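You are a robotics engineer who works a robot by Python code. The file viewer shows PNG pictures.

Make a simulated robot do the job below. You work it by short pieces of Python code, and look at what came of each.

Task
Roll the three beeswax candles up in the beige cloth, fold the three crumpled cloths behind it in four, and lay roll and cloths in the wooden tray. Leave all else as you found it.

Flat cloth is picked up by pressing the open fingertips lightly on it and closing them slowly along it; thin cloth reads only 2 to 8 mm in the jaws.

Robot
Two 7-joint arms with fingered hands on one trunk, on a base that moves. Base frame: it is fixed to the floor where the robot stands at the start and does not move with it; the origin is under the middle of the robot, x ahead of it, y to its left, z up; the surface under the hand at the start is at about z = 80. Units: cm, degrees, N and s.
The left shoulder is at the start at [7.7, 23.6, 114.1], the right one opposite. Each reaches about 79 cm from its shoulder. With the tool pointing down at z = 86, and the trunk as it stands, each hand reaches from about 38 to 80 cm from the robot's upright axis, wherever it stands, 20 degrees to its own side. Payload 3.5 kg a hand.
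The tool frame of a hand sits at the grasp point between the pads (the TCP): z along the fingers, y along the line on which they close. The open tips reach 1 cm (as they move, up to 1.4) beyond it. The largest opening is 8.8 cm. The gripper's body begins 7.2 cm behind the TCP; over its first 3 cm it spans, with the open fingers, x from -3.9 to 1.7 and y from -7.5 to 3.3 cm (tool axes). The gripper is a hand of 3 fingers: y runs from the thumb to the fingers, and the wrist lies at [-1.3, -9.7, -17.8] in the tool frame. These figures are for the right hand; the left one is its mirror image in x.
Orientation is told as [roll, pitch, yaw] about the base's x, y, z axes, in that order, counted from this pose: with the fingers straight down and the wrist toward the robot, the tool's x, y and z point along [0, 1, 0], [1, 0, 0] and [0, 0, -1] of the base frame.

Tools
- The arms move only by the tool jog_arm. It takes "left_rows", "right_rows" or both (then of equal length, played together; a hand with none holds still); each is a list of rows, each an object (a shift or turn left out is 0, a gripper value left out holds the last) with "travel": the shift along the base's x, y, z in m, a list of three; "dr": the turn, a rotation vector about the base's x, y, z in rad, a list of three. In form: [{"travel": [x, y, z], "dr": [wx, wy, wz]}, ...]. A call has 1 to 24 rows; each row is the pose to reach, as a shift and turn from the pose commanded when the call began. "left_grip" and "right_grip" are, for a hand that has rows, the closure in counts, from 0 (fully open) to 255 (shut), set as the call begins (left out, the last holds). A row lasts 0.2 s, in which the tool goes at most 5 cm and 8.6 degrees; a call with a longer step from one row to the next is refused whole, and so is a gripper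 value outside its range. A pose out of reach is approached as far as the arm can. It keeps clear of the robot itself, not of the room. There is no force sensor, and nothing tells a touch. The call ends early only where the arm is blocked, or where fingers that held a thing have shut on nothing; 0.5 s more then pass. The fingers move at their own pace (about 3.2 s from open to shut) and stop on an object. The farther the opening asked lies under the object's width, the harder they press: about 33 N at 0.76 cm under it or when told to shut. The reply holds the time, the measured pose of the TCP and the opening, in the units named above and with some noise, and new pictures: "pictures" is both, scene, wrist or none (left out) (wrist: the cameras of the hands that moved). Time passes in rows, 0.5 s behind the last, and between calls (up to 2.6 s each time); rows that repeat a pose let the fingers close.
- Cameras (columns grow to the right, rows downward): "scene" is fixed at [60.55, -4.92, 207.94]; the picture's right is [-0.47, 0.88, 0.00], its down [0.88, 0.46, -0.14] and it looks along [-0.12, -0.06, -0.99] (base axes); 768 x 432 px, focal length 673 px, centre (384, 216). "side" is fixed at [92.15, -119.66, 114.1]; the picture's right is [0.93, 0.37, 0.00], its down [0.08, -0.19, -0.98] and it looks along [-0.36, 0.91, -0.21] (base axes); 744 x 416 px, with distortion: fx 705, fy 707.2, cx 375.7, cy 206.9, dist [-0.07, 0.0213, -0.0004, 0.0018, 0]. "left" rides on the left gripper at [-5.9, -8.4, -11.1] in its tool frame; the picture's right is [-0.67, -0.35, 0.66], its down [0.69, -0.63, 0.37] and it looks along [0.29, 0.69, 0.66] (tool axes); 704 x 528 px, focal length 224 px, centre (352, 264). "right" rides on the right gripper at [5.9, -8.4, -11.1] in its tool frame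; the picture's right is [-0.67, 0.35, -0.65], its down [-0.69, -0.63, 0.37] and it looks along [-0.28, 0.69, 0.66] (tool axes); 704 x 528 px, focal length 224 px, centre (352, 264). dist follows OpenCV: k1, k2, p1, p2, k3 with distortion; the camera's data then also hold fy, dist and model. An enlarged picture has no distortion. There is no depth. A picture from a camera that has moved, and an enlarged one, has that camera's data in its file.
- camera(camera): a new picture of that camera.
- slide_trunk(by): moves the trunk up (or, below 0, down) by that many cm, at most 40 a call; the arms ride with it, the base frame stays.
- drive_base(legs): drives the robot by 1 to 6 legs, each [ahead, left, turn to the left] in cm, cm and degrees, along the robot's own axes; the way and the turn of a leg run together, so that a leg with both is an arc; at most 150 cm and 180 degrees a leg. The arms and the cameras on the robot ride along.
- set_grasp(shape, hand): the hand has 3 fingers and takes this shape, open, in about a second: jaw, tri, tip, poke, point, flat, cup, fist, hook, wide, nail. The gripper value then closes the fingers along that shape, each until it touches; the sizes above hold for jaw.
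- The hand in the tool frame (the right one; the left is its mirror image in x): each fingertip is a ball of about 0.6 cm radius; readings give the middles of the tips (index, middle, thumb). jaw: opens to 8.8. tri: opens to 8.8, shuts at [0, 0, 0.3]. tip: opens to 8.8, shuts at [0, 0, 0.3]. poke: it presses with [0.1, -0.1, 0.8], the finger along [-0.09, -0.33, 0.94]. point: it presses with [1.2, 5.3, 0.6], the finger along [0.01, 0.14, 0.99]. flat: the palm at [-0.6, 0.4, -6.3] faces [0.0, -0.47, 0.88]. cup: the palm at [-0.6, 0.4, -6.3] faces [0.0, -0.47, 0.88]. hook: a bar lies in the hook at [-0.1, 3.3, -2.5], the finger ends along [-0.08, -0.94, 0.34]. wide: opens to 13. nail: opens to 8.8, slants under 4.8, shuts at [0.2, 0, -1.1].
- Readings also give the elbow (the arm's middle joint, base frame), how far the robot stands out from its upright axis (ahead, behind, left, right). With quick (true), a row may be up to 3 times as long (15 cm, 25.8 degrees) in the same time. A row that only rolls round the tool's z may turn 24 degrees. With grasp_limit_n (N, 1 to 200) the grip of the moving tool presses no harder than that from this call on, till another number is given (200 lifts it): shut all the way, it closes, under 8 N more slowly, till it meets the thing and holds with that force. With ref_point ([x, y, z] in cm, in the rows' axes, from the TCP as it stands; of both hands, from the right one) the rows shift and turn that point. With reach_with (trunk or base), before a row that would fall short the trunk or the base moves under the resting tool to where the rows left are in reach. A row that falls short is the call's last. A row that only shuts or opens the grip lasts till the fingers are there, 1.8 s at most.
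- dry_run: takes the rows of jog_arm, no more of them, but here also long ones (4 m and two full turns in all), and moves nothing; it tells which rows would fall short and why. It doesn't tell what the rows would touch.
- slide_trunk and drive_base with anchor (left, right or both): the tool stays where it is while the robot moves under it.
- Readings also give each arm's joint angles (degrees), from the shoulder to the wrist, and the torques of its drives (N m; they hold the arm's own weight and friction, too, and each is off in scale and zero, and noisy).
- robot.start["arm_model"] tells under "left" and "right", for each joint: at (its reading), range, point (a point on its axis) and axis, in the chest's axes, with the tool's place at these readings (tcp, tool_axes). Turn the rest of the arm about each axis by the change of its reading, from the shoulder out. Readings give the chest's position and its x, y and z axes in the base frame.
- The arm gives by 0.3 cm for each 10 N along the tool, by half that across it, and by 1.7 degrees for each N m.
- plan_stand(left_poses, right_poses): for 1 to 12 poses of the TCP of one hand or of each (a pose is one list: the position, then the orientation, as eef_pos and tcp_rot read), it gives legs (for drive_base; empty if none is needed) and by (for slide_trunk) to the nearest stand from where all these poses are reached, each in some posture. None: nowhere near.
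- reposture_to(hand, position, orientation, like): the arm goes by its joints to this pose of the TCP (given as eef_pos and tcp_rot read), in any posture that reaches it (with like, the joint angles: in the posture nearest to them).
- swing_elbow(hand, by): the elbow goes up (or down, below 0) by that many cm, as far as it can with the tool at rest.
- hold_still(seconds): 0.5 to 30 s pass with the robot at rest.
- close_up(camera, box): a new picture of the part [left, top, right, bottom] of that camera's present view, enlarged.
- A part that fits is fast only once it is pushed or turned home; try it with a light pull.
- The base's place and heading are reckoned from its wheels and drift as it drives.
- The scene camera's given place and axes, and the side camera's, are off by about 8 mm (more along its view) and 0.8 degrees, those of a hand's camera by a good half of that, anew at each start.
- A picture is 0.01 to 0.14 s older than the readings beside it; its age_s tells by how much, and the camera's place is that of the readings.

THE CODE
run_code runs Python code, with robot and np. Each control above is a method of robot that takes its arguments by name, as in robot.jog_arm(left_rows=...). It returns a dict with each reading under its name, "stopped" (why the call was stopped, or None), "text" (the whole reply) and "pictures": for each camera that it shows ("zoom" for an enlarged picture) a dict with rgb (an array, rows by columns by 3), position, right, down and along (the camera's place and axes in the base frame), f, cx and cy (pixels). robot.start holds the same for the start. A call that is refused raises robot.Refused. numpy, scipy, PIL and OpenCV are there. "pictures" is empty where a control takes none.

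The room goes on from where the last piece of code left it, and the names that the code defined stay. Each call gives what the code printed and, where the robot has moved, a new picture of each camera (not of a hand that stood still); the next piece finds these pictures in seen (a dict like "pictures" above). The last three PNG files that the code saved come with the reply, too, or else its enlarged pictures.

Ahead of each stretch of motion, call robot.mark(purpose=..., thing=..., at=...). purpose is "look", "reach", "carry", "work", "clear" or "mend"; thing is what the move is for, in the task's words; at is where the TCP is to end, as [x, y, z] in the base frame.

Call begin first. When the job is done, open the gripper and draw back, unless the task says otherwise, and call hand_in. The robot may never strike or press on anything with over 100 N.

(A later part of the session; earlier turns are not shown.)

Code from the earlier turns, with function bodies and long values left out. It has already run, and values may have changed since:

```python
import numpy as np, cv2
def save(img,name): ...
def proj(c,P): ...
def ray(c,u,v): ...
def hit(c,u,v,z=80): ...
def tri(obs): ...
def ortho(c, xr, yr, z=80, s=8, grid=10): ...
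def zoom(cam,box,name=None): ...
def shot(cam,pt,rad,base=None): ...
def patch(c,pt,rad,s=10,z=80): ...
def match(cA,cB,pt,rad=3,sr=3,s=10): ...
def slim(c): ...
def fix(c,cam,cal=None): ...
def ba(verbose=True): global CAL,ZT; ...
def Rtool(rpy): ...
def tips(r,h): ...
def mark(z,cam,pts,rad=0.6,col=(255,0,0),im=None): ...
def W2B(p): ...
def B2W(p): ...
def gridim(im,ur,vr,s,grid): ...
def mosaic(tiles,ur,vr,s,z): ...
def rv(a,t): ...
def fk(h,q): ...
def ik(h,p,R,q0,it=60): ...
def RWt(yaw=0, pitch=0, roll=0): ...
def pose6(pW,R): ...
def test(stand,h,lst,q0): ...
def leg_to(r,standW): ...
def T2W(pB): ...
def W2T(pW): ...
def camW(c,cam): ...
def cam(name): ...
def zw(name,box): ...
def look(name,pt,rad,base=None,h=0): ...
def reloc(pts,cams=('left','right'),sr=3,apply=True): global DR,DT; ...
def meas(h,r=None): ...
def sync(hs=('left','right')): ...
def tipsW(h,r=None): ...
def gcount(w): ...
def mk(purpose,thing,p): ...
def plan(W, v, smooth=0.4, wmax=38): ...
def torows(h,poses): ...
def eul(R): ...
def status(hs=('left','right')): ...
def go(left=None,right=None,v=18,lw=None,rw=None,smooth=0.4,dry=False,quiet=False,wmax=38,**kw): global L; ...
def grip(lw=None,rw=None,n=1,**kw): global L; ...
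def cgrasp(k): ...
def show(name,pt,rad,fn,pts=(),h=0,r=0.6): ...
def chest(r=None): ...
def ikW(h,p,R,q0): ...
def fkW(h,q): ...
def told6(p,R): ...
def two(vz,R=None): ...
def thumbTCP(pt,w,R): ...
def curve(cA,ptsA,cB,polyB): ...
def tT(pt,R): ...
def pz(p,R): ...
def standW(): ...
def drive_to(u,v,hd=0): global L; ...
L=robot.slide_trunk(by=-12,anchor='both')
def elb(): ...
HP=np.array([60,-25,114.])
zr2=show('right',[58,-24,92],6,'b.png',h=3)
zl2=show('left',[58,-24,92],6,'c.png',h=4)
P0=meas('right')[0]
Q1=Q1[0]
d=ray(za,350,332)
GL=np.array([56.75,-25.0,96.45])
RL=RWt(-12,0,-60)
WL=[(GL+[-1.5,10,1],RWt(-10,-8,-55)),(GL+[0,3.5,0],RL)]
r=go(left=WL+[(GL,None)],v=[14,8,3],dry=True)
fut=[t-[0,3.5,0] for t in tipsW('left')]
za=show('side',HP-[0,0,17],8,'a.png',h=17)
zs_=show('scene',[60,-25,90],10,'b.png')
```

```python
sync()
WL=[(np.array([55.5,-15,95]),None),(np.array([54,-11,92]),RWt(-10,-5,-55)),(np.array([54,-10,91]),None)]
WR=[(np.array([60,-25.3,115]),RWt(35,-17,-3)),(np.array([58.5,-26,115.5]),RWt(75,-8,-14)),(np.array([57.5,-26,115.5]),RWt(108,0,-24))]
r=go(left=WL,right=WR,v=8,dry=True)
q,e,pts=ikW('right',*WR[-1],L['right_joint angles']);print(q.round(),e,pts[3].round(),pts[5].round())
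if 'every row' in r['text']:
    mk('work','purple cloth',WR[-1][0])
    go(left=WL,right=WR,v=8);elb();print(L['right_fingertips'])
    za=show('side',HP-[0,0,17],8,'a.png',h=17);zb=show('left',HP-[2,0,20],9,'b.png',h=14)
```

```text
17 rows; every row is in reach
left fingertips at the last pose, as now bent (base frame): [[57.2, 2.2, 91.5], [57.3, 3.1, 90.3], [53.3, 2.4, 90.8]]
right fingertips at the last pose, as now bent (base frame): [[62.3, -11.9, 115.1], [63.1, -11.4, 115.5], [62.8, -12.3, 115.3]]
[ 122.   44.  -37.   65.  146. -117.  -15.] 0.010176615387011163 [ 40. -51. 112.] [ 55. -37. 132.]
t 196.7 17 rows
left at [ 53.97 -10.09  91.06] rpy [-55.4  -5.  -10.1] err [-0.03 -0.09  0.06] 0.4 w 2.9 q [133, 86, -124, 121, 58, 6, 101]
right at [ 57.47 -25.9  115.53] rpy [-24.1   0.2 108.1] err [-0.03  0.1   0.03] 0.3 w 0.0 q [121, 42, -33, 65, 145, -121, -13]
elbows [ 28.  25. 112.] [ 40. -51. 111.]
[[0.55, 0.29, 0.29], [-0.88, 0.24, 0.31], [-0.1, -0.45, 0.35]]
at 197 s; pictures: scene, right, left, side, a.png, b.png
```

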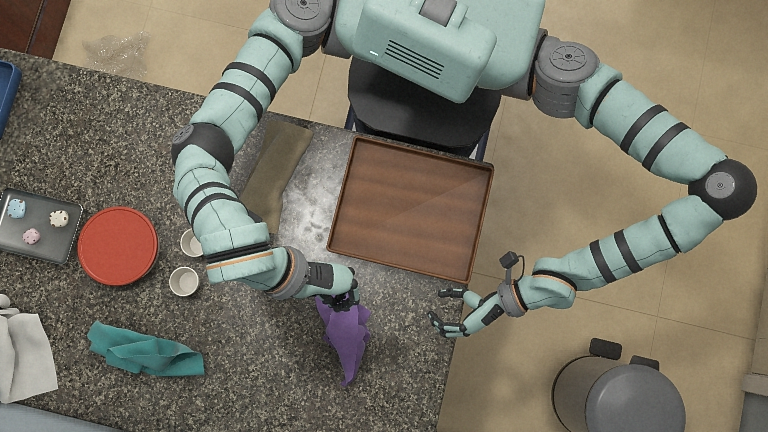

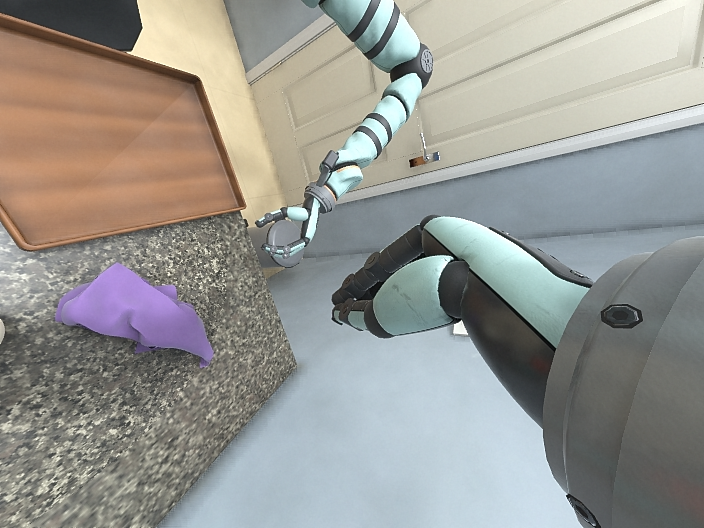

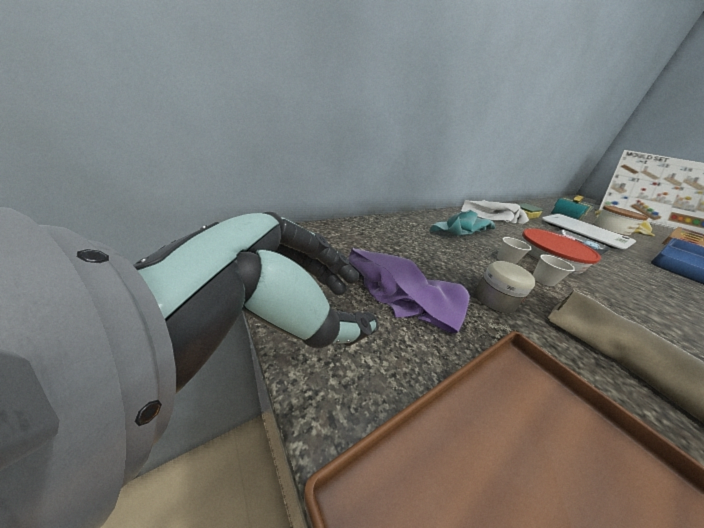

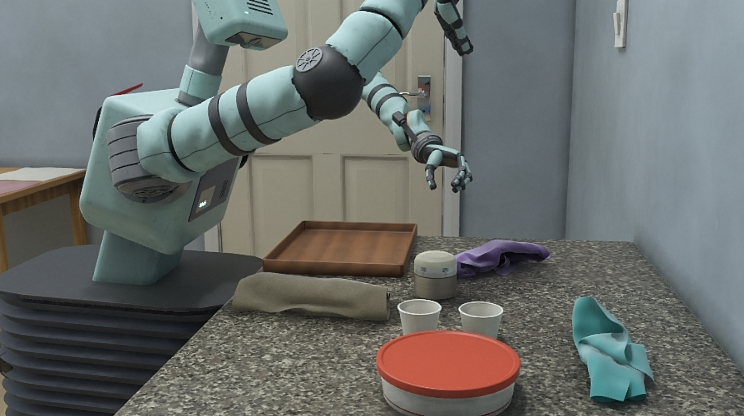

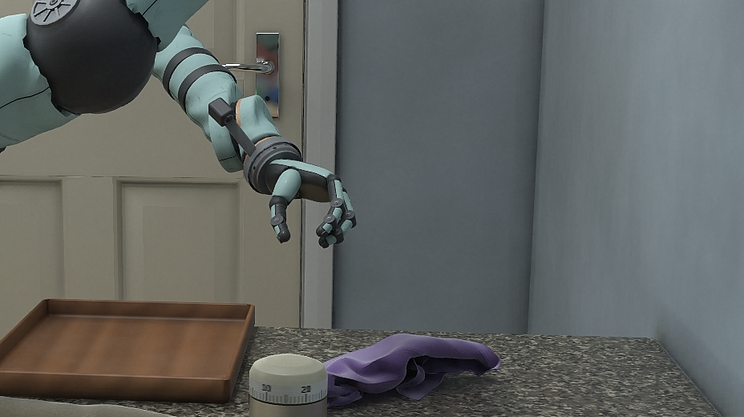

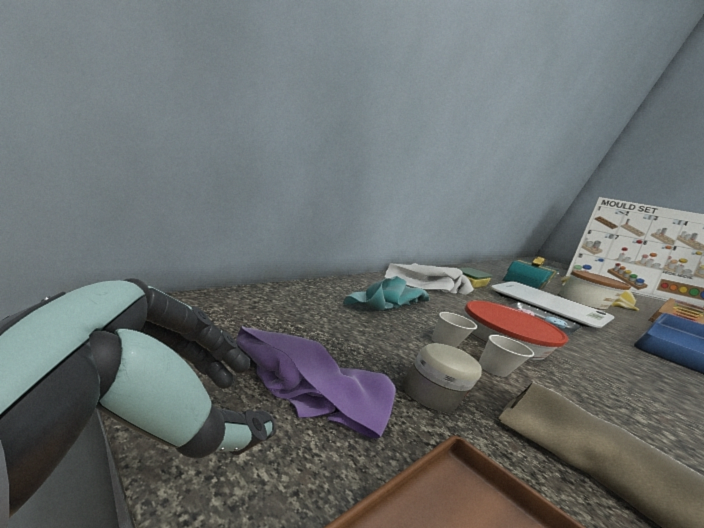

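```python
PC=[62,-26,82]
z1=show('scene',PC,11,'a.png',h=1);z2=show('left',PC,11,'b.png',h=2);z3=show('right',PC,11,'c.png',h=2);z4=look('side',PC,11,h=3)
```

```text
at 197 s; pictures: a.png, b.png, c.png
```

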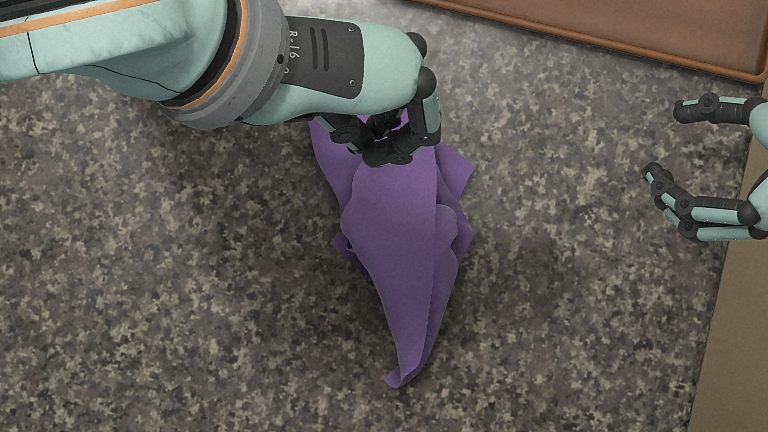

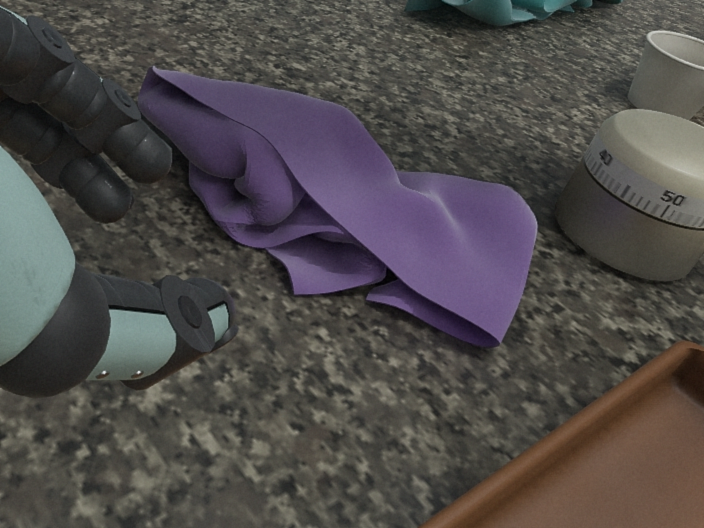

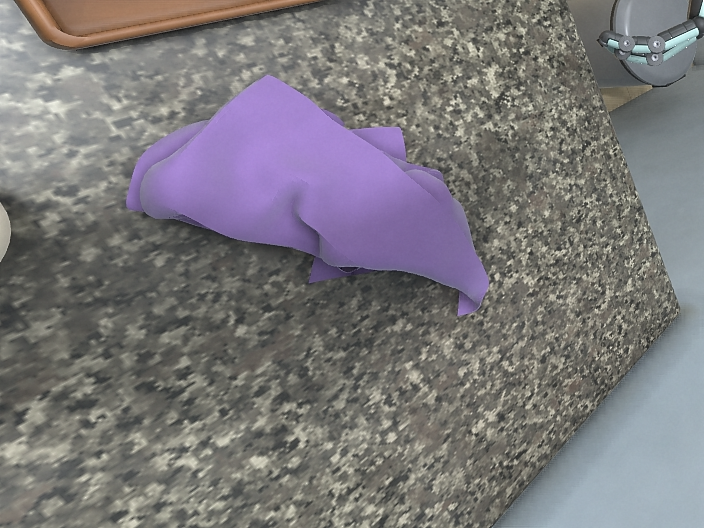

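```python
print('Ptip',tri([(z1,383,381),(z3,459,316)]))
print('Pkink',tri([(z1,402,386),(z2,152,67),(z3,488,288)]))
print('K1',tri([(z1,476,168),(z2,294,295),(z3,402,128)]))
print('K2',tri([(z1,330,242),(z3,308,283)]))
print('K3',hit(z2,367,298,80.2),'fold',tri([(z2,500,344),(z3,268,75)]))
curve(z2,[(175,87),(215,110),(260,133),(300,188),(345,228),(400,280)],z1,[(402,384),(420,360),(428,320),(434,270),(436,210),(436,150)])
pp=tri([(z1,383,381),(z3,459,316)])[0]
za=show('scene',pp+[-2,1,0],3,'a.png');zb=show('side',pp+[-2,1,0],3.5,'b.png',h=2);zc=show('left',[56,-23,81],4,'c.png')
```

```text
Ptip (array([ 72.2205537 , -23.82810627,  81.40379264]), [0.12, 0.12])
Pkink (array([ 71.51987875, -22.31004822,  82.85594572]), [0.5, 0.18, 0.48])
K1 (array([ 58.07108912, -21.31811238,  80.07683072]), [0.09, 0.13, 0.17])
K2 (array([ 64.83702506, -29.2873319 ,  79.91836899]), [0.15, 0.15])
K3 [ 56.46689865 -24.00952022  80.2       ] fold (array([ 52.21430334, -26.45464379,  80.94840316]), [0.08, 0.08])
(175, 87) [ 68.53 -21.84  83.52] [0.0, 0.0]
(215, 110) [ 65.74 -22.09  83.92] [0.0, 0.0]
(260, 133) [ 63.15 -22.53  84.3 ] [0.01, 0.01]
(300, 188) [ 60.68 -23.11  82.99] [0.01, 0.01]
(345, 228) [ 58.41 -23.7   82.49] [0.01, 0.01]
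(400, 280) [ 56.71 -24.36  81.44] [0.9, 0.9]
at 197 s; pictures: a.png, b.png, c.png
```

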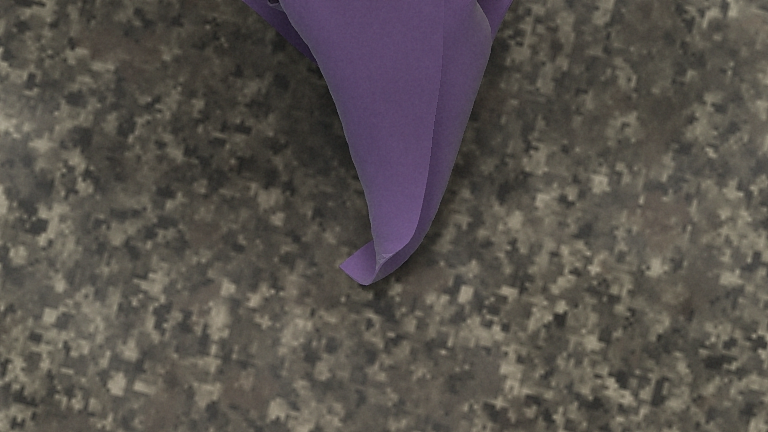

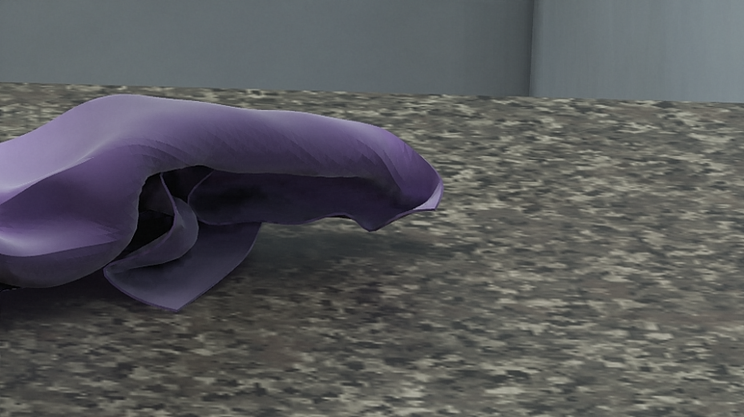

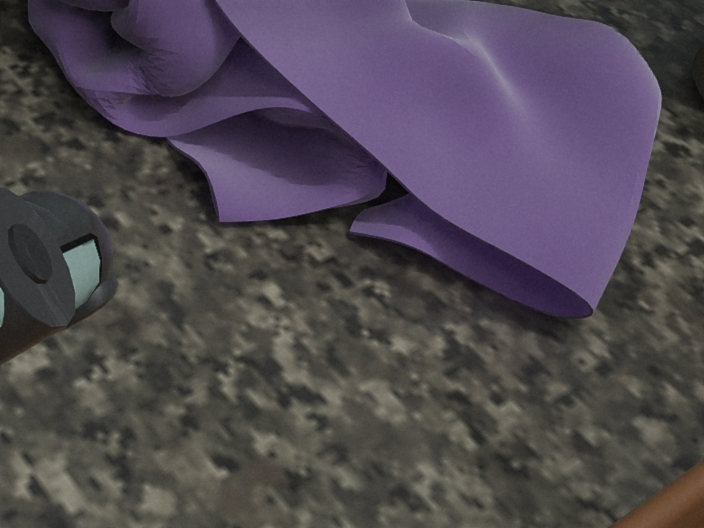

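```python
sync()
G=np.array([70.5,-22.45,82.05]);RG=RWt(88,0,-15)
WR=[(np.array([66,-24,96]),RG),(G+[0,0,4.5],None),(G,None)]
r=go(right=WR,v=[20,16,5],dry=True)
assert 'every row' in r['text']
mk('mend','purple cloth',G)
go(right=WR,v=[20,16,5],rw=3.8);elb()
print(tipsW('right').round(2))
za=show('side',G,4,'a.png',h=2)
grip(rw=0,grasp_limit_n=12);print(L['right_fingertips'])
zb=show('right',G,3,'b.png',h=2);zc=show('left',G,4,'c.png',h=2)
```

```text
16 rows; every row is in reach
right fingertips at the last pose, as now bent (base frame): [[73.8, -5.3, 81.6], [75.1, -5.2, 82.0], [74.5, -6.0, 81.7]]
t 200.2 16 rows
right at [ 70.53 -22.53  82.  ] rpy [-14.9   0.   87.8] err [ 0.03 -0.08 -0.05] 0.2 w 3.75 q [92, 25, -37, 52, 103, -85, -33]
elbows [ 28.  25. 112.] [ 42. -46.  94.]
[[ 70.15 -20.14  81.48]
 [ 71.65 -20.07  81.89]
 [ 70.61 -25.12  81.81]]
t 202.4
right at [ 70.52 -22.52  82.01] rpy [-14.8   0.   87.8] err [ 0.02 -0.07 -0.04] 0.3 w 0.0 q [92, 25, -37, 52, 103, -85, -33]
[[0.11, 0.39, 0.41], [-1.13, -0.02, 0.39], [-0.17, -0.55, 0.45]]
at 202 s; pictures: scene, right, side, a.png, b.png, c.png
```

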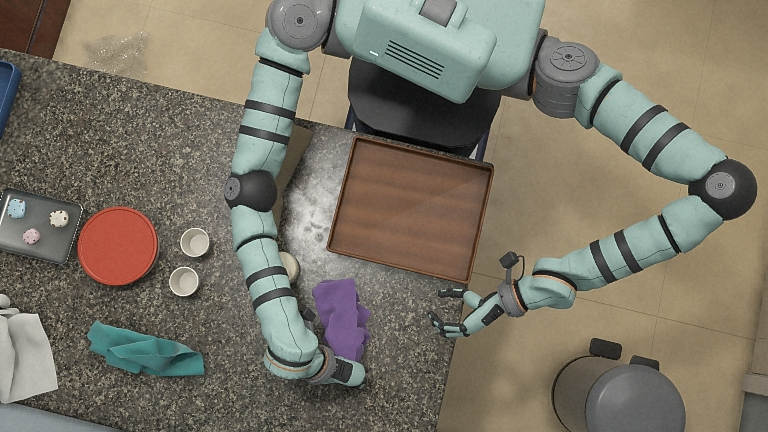

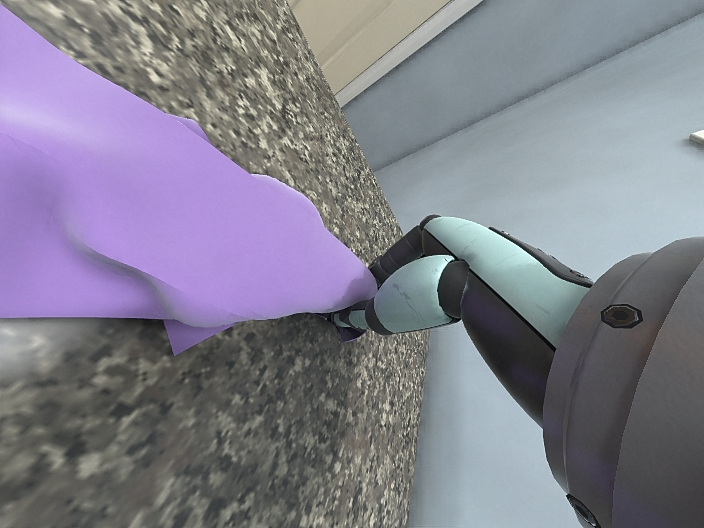

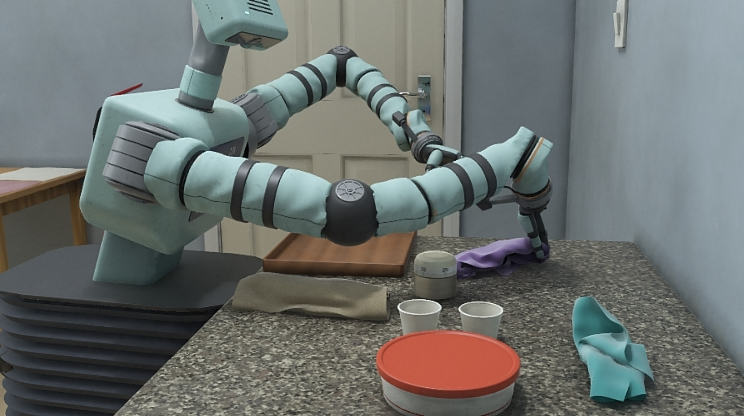

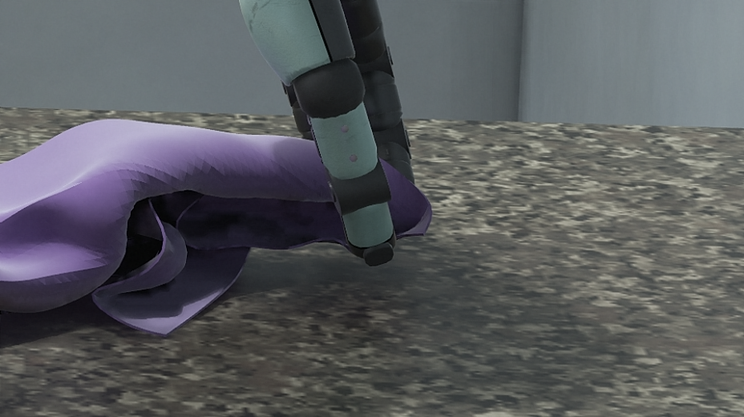

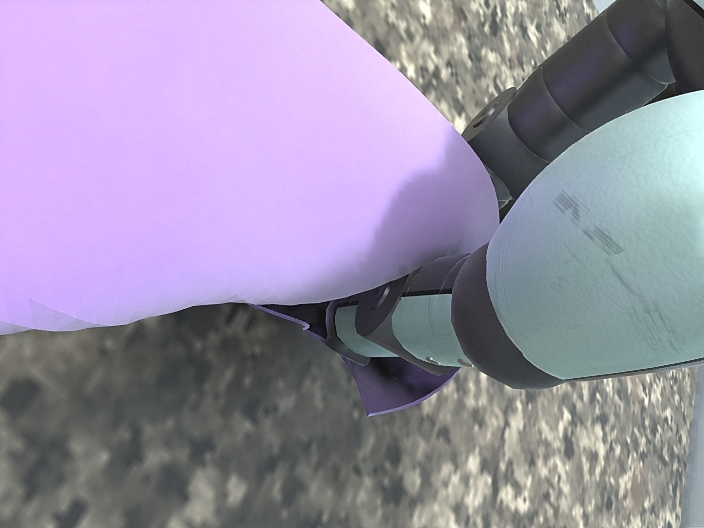

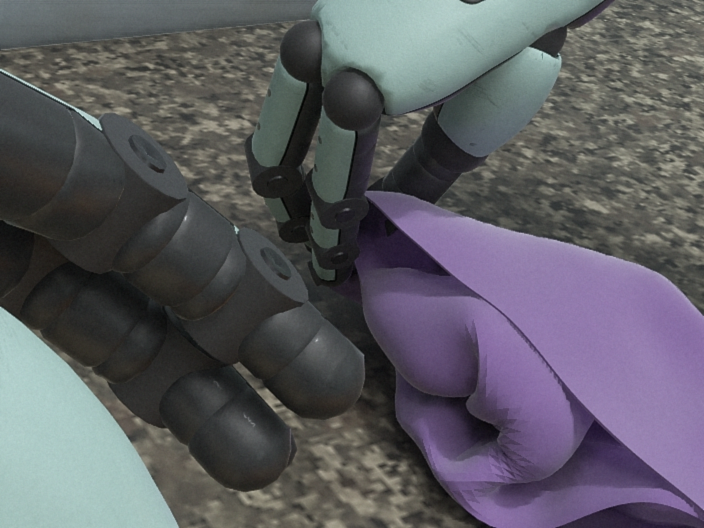

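```python
HP=np.array([60,-28,110.5])
WR=[(G+[-1,0,5],None),(np.array([64,-26,100]),RWt(84,0,-12)),(HP,RWt(80,0,-10))]
r=go(right=WR,v=[10,15,15],dry=True)
assert 'every row' in r['text']
mk('carry','purple cloth',HP)
go(right=WR,v=[10,15,15]);elb();print(L['right_fingertips'])
za=show('side',HP-[0,0,15],8,'a.png',h=16);zb=show('left',[59,-27,89],8,'b.png',h=9);zc=show('right',[59,-27,87],8,'c.png',h=6)
```

```text
14 rows; every row is in reach
right fingertips at the last pose, as now bent (base frame): [[65.3, -13.0, 110.1], [66.5, -13.3, 110.3], [65.6, -14.0, 110.1]]
t 205.6 14 rows
right at [ 60.02 -28.02 110.48] rpy [-10.3   0.1  80.1] err [ 0.02 -0.02 -0.02] 0.3 w 0.0 q [117, 45, -39, 68, 136, -115, 11]
elbows [ 28.  25. 112.] [ 40. -53. 110.]
[[0.11, 0.39, 0.41], [-1.1, -0.11, 0.37], [-0.17, -0.55, 0.45]]
at 206 s; pictures: scene, right, side, a.png, b.png, c.png
```

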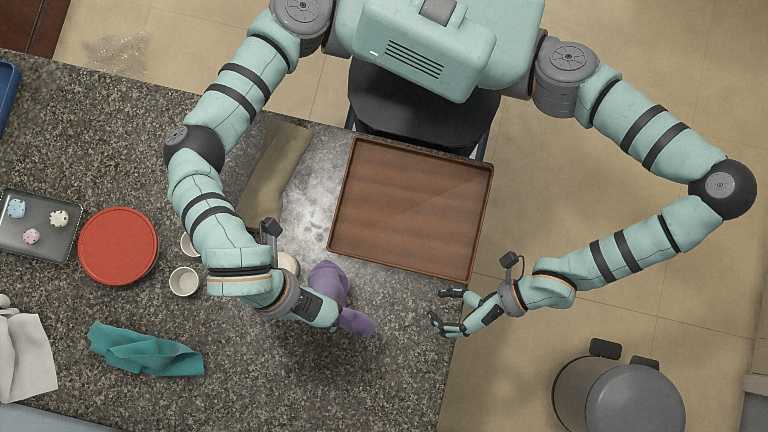

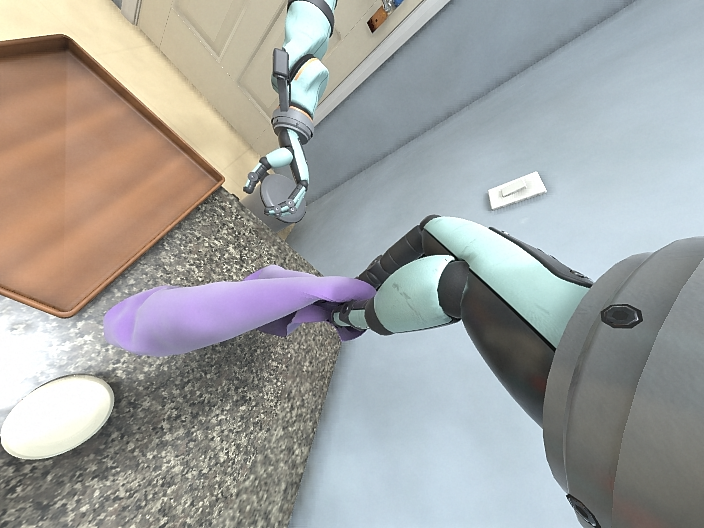

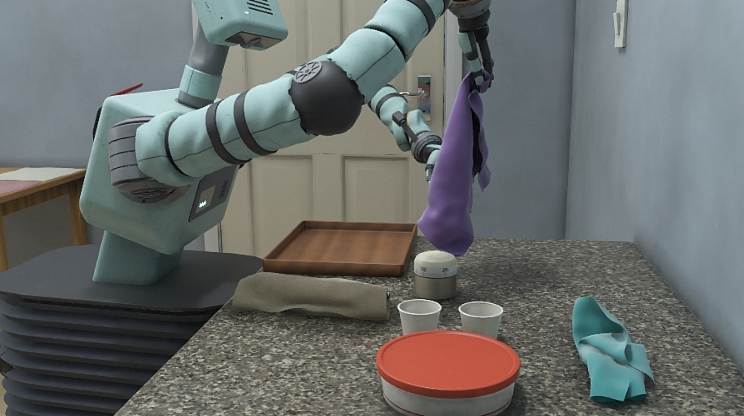

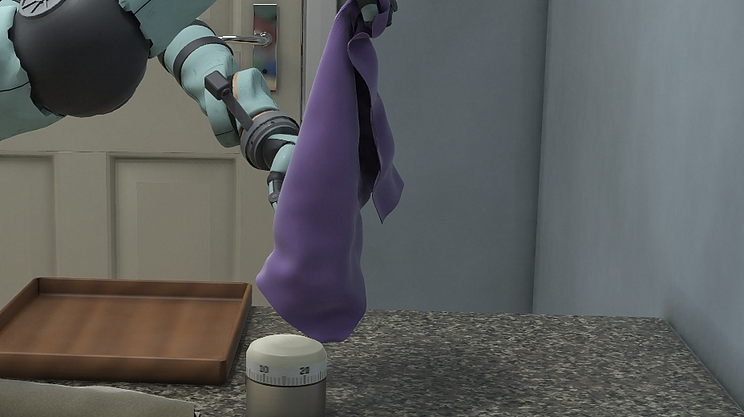

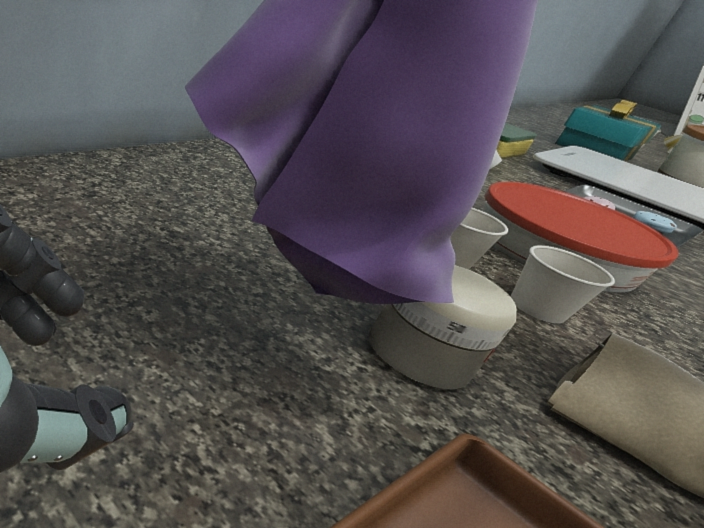

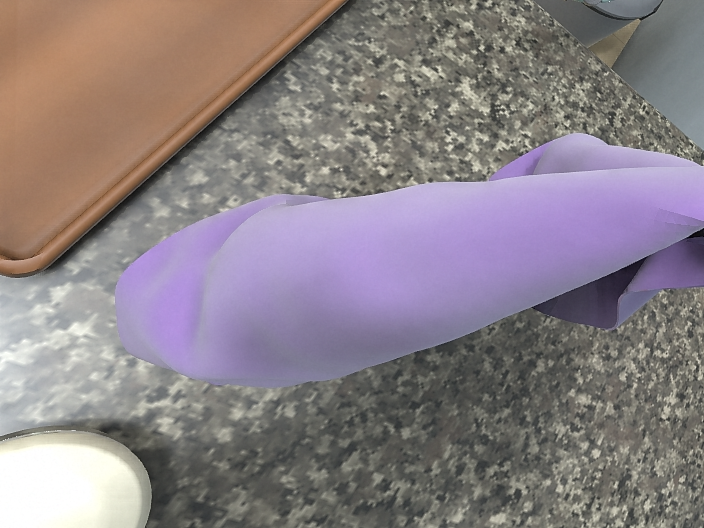

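```python
zs_=show('scene',[58,-26,88],8,'a.png');zb=show('left',[58,-26,93],7,'b.png',h=15);zb2=show('left',[57,-26,87],4,'c.png',h=4)
print(meas('right')[0])
```

```text
[ 60.01880193 -28.02486222 110.48      ]
at 210 s; pictures: a.png, b.png, c.png
```

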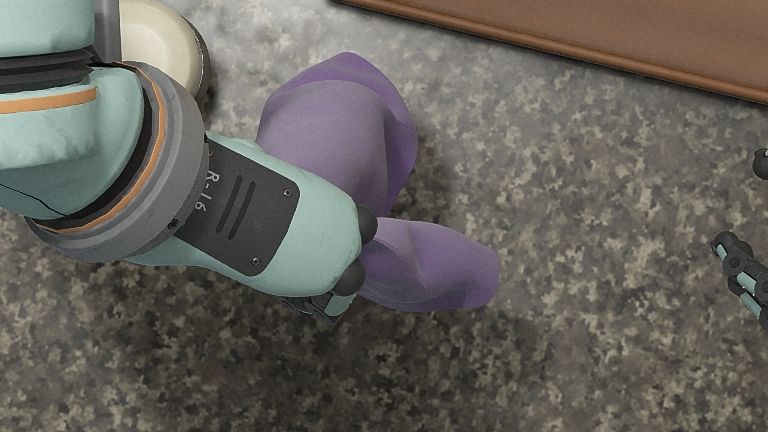

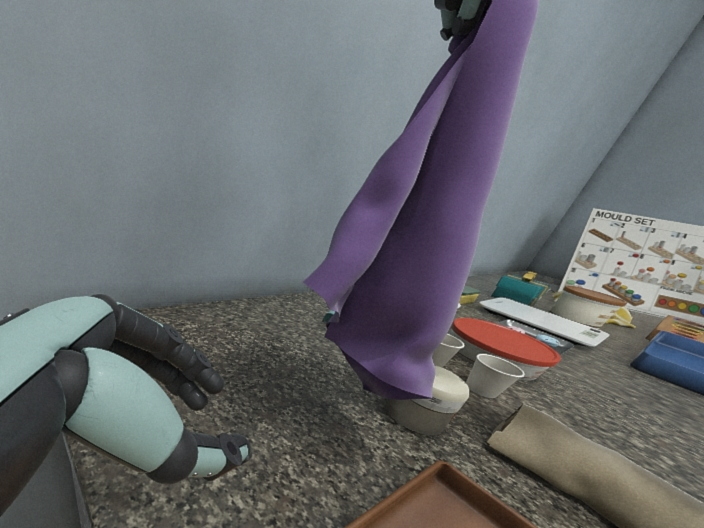

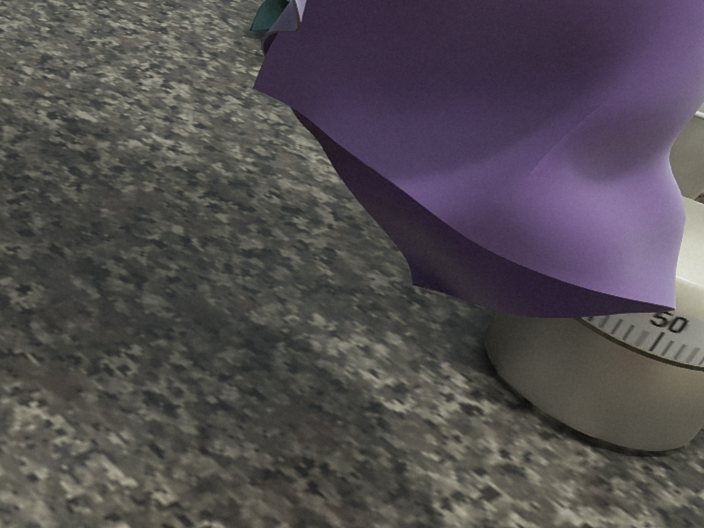

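```python
old=(zb2,254,88)
WR=[(np.array([58,-27,112]),RWt(98,0,-14)),(np.array([56.5,-26.5,113]),RWt(116,0,-18))]
WL=[(np.array([55,-11,91]),RWt(-15,0,-62)),(np.array([56.5,-13,91]),RWt(-22,0,-70))]
r=go(left=WL,right=WR,v=8,dry=True)
if 'every row' in r['text']:
    mk('work','purple cloth',WR[-1][0])
    go(left=WL,right=WR,v=8,wmax=25);elb();print(L['right_fingertips'])
    zs_=show('scene',[55,-26,90],8,'a.png');zb=show('left',[55,-25,91],6,'b.png',h=6);zc=show('right',[55,-25,91],7,'c.png',h=4)
```

```text
7 rows; every row is in reach
left fingertips at the last pose, as now bent (base frame): [[60.2, -0.3, 91.4], [60.4, 0.2, 90.1], [56.4, 0.5, 90.9]]
right fingertips at the last pose, as now bent (base frame): [[61.4, -12.4, 112.6], [62.6, -12.1, 112.9], [62.2, -13.0, 112.6]]
t 212.2 10 rows
left at [ 56.53 -12.99  91.02] rpy [-69.6   0.  -22. ] err [0.03 0.01 0.02] 0.4 w 2.9 q [128, 72, -127, 102, 35, 39, 118]
right at [ 56.54 -26.54 112.96] rpy [-18.   0. 116.] err [ 0.04 -0.04 -0.04] 0.0 w 0.0 q [119, 41, -33, 62, 156, -130, -12]
elbows [ 34.  20. 112.] [ 41. -50. 110.]
[[0.24, 0.4, 0.42], [-1.1, -0.11, 0.37], [-0.05, -0.52, 0.43]]
at 213 s; pictures: scene, right, left, side, a.png, b.png, c.png
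```

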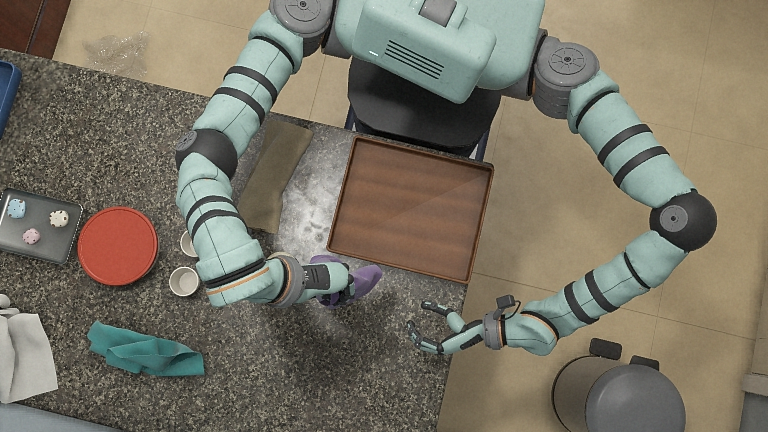

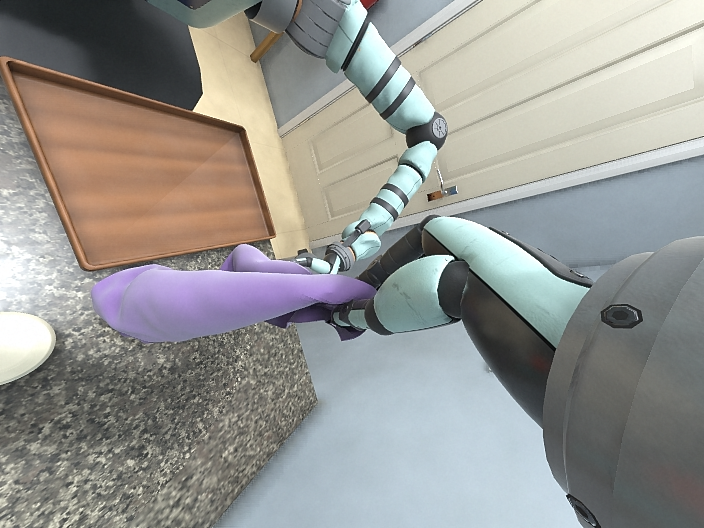

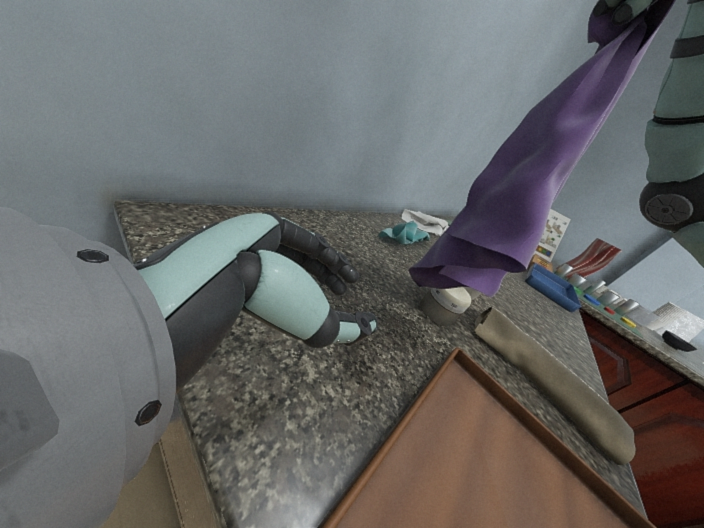

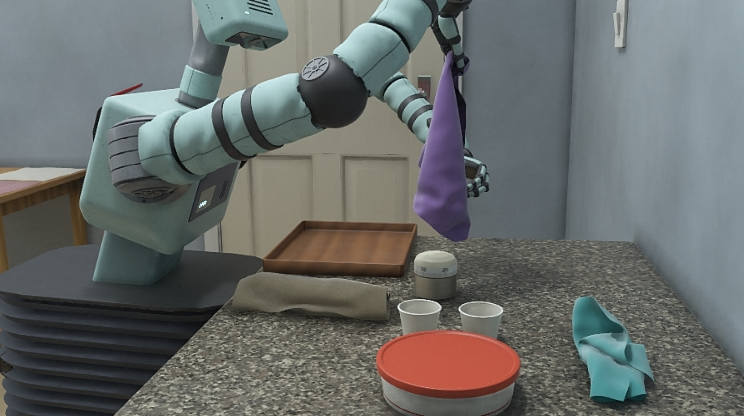

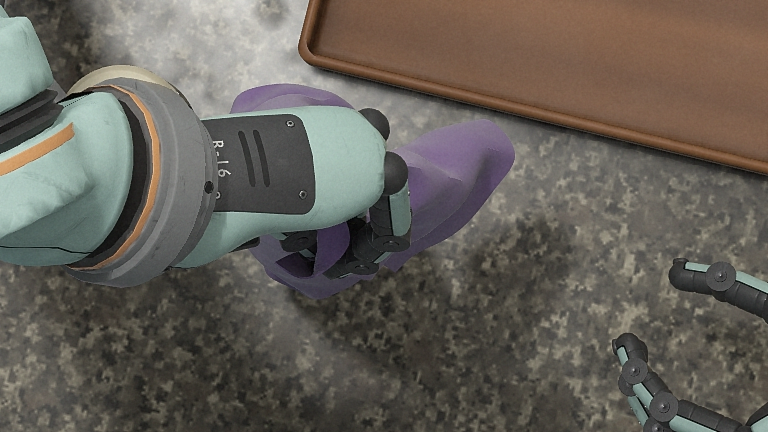

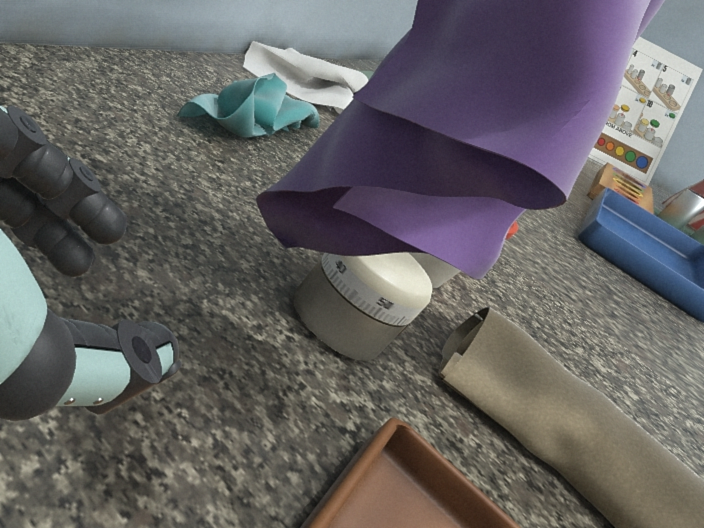

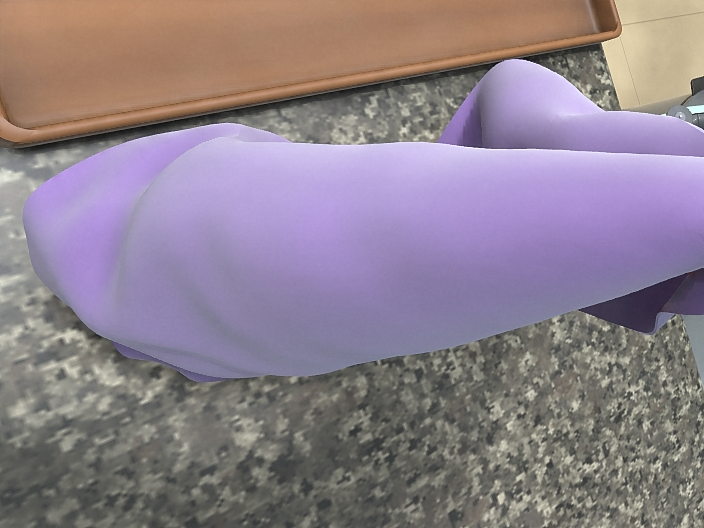

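```python
status(); elb()
import inspect
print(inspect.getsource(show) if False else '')
cs=show('scene',(56,-22,98),20,'a.png')
cl=show('left',(56,-23,98),18,'b.png')
cd=show('side',(56,-24,99),20,'c.png')
print(L['time'] if 'time' in L else L.keys())
```

```text
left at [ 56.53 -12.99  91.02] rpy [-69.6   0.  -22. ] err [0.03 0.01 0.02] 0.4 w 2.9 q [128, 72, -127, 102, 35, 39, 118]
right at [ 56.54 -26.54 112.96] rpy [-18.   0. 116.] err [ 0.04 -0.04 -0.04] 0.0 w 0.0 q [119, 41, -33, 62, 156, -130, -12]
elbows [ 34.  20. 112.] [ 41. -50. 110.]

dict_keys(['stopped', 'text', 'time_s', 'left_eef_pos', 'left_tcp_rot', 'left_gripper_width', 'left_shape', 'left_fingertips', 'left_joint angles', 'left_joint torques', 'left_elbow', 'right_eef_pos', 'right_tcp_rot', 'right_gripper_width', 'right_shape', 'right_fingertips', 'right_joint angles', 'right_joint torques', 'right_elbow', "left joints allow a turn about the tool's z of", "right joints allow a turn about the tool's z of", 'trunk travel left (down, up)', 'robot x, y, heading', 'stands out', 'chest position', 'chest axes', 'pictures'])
at 214 s; pictures: a.png, b.png, c.png
```

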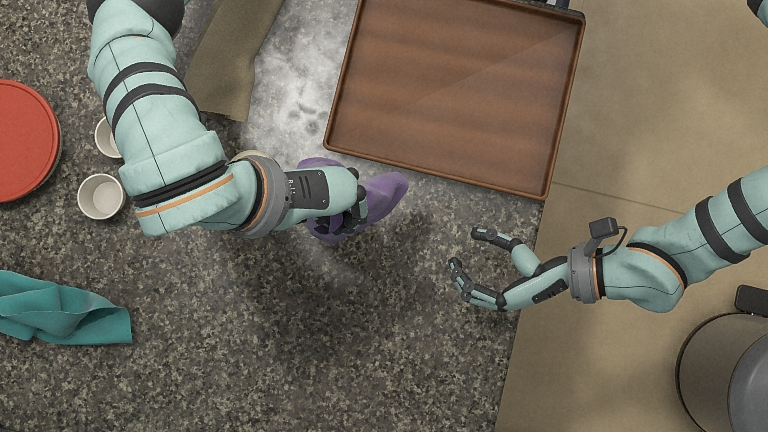

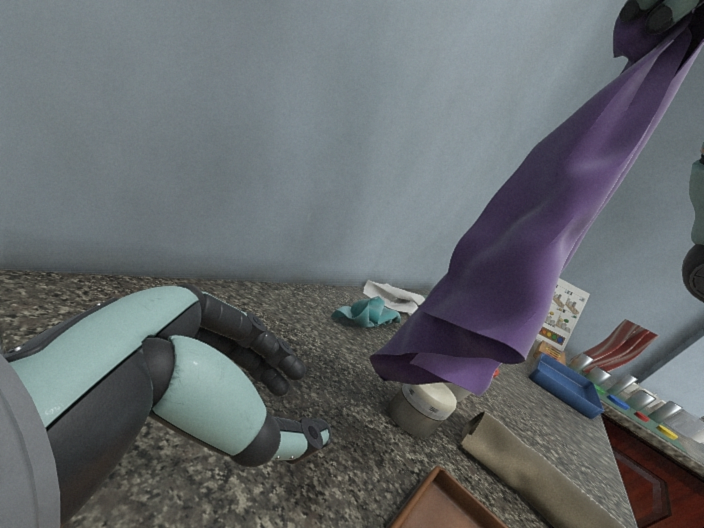

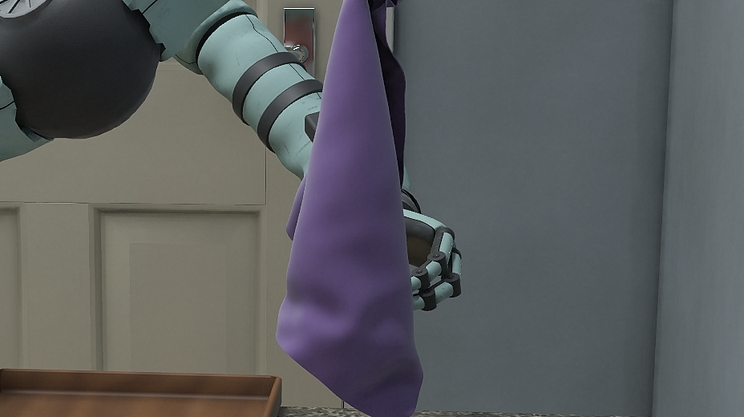

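```python
zs_=show('scene',(55,-22,93),8,'a.png')
zb=show('left',(55,-22,92),7,'b.png')
zd=show('side',(56,-24,93),11,'c.png')
print(L['time_s'])
print(zs_.keys())
```

```text
212.2
dict_keys(['position', 'right', 'down', 'along', 'f', 'cx', 'cy', 'age_s', 'rgb'])
at 214 s; pictures: a.png, b.png, c.png
```

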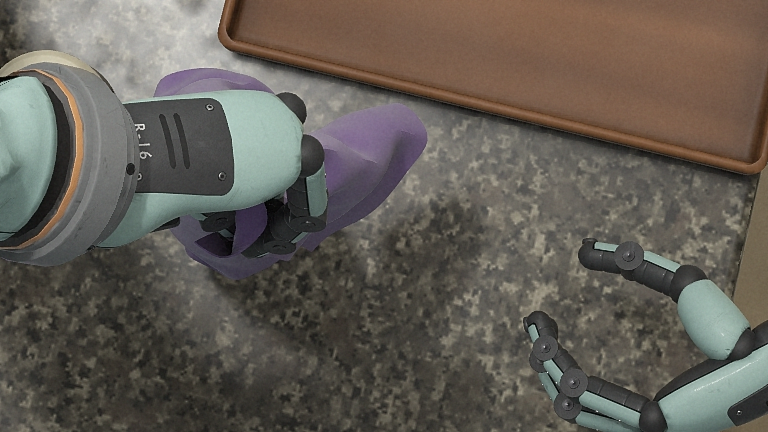

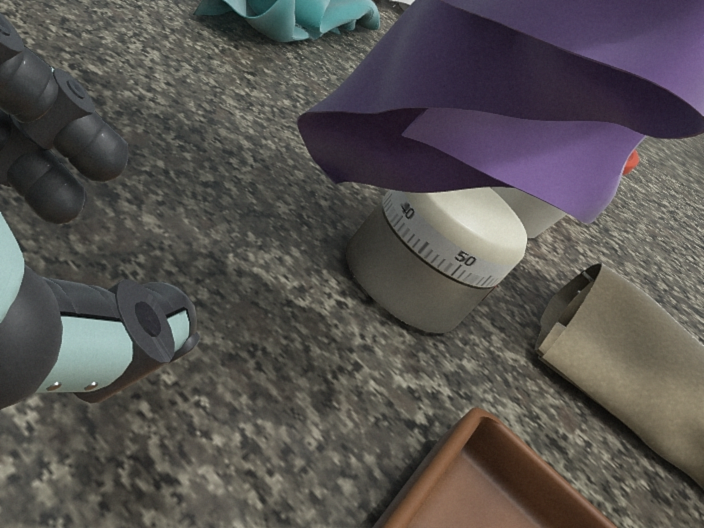

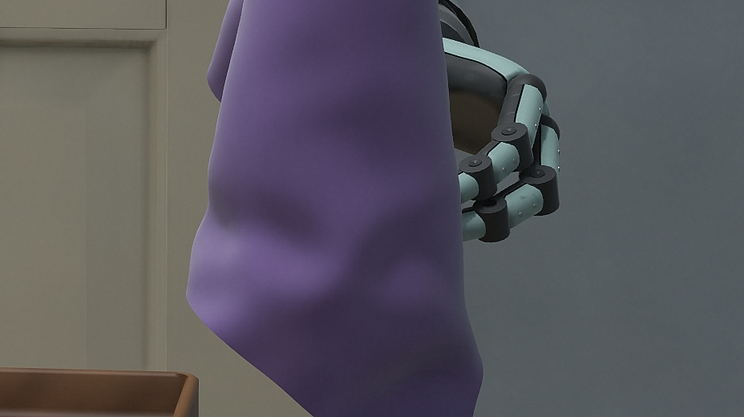

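```python
zb=show('left',(55,-22,94),10,'a.png')
zr=show('right',(55,-22,94),10,'b.png')
cr=cam('right'); save(cr['rgb'],'c.png') if True else None
print(zb['position'],zr['position'],zs_['position'],zd['position'])
```

```text
[ 51.14670408  -1.84176924 100.46377945] [ 52.29934214 -38.02814347 121.7104892 ] [ 57.33225681 -19.43036198 209.26664668] [  59.31397307 -138.45324392  114.58304574]
at 214 s; pictures: a.png, b.png, c.png
```

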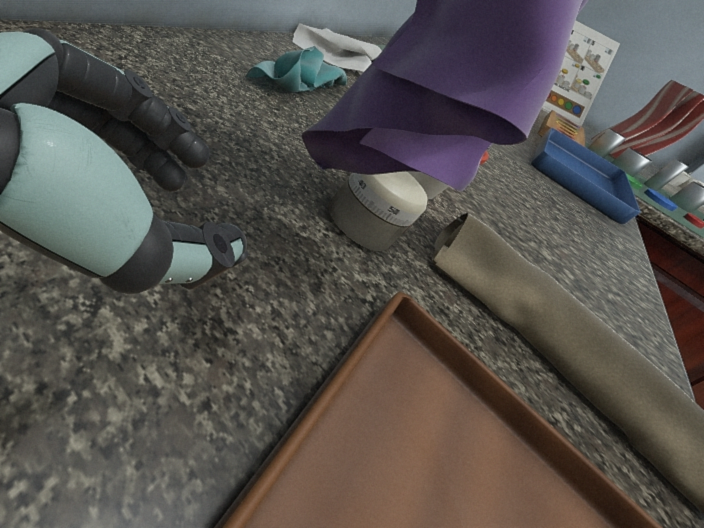

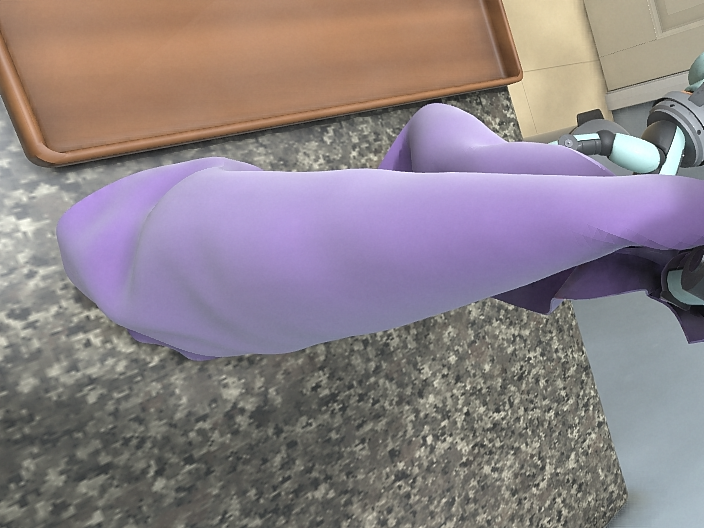

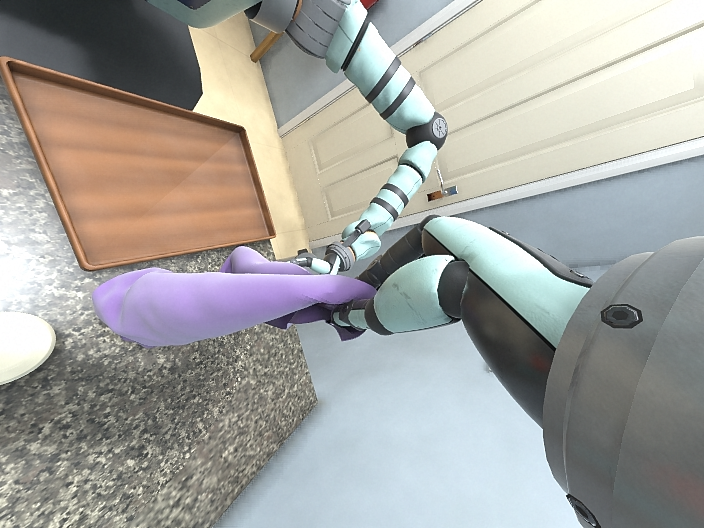

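```python
pQ=hit(zb,378,70,95.0); print(pQ)
z1=show('left',pQ,3.5,'a.png')
z2=show('left',(56,-23,104),9,'b.png')
z3=show('scene',(55.5,-22.5,95),4.5,'c.png')
for z in (93,94,95,96,97): 
    p=hit(zb,378,70,z); print(z,p.round(1),np.round(proj(z3,p)), np.round(proj(zr,p)), np.round(proj(zd,p)), np.linalg.norm(p-meas('right')[0]).round(1))
```

```text
[ 57.54374863 -26.90940668  95.        ]
93 [ 59.9 -36.1  93. ] [-112.  254.] [ 72. 482.] [499. 280.] 22.4
94 [ 58.7 -31.5  94. ] [ 50. 251.] [241. 372.] [460. 216.] 19.7
95 [ 57.5 -26.9  95. ] [215. 249.] [368. 289.] [425. 157.] 18.0
96 [ 56.4 -22.3  96. ] [383. 246.] [466. 225.] [393. 103.] 17.5
97 [ 55.2 -17.7  97. ] [553. 243.] [544. 174.] [363.  52.] 18.3
at 214 s; pictures: a.png, b.png, c.png
```

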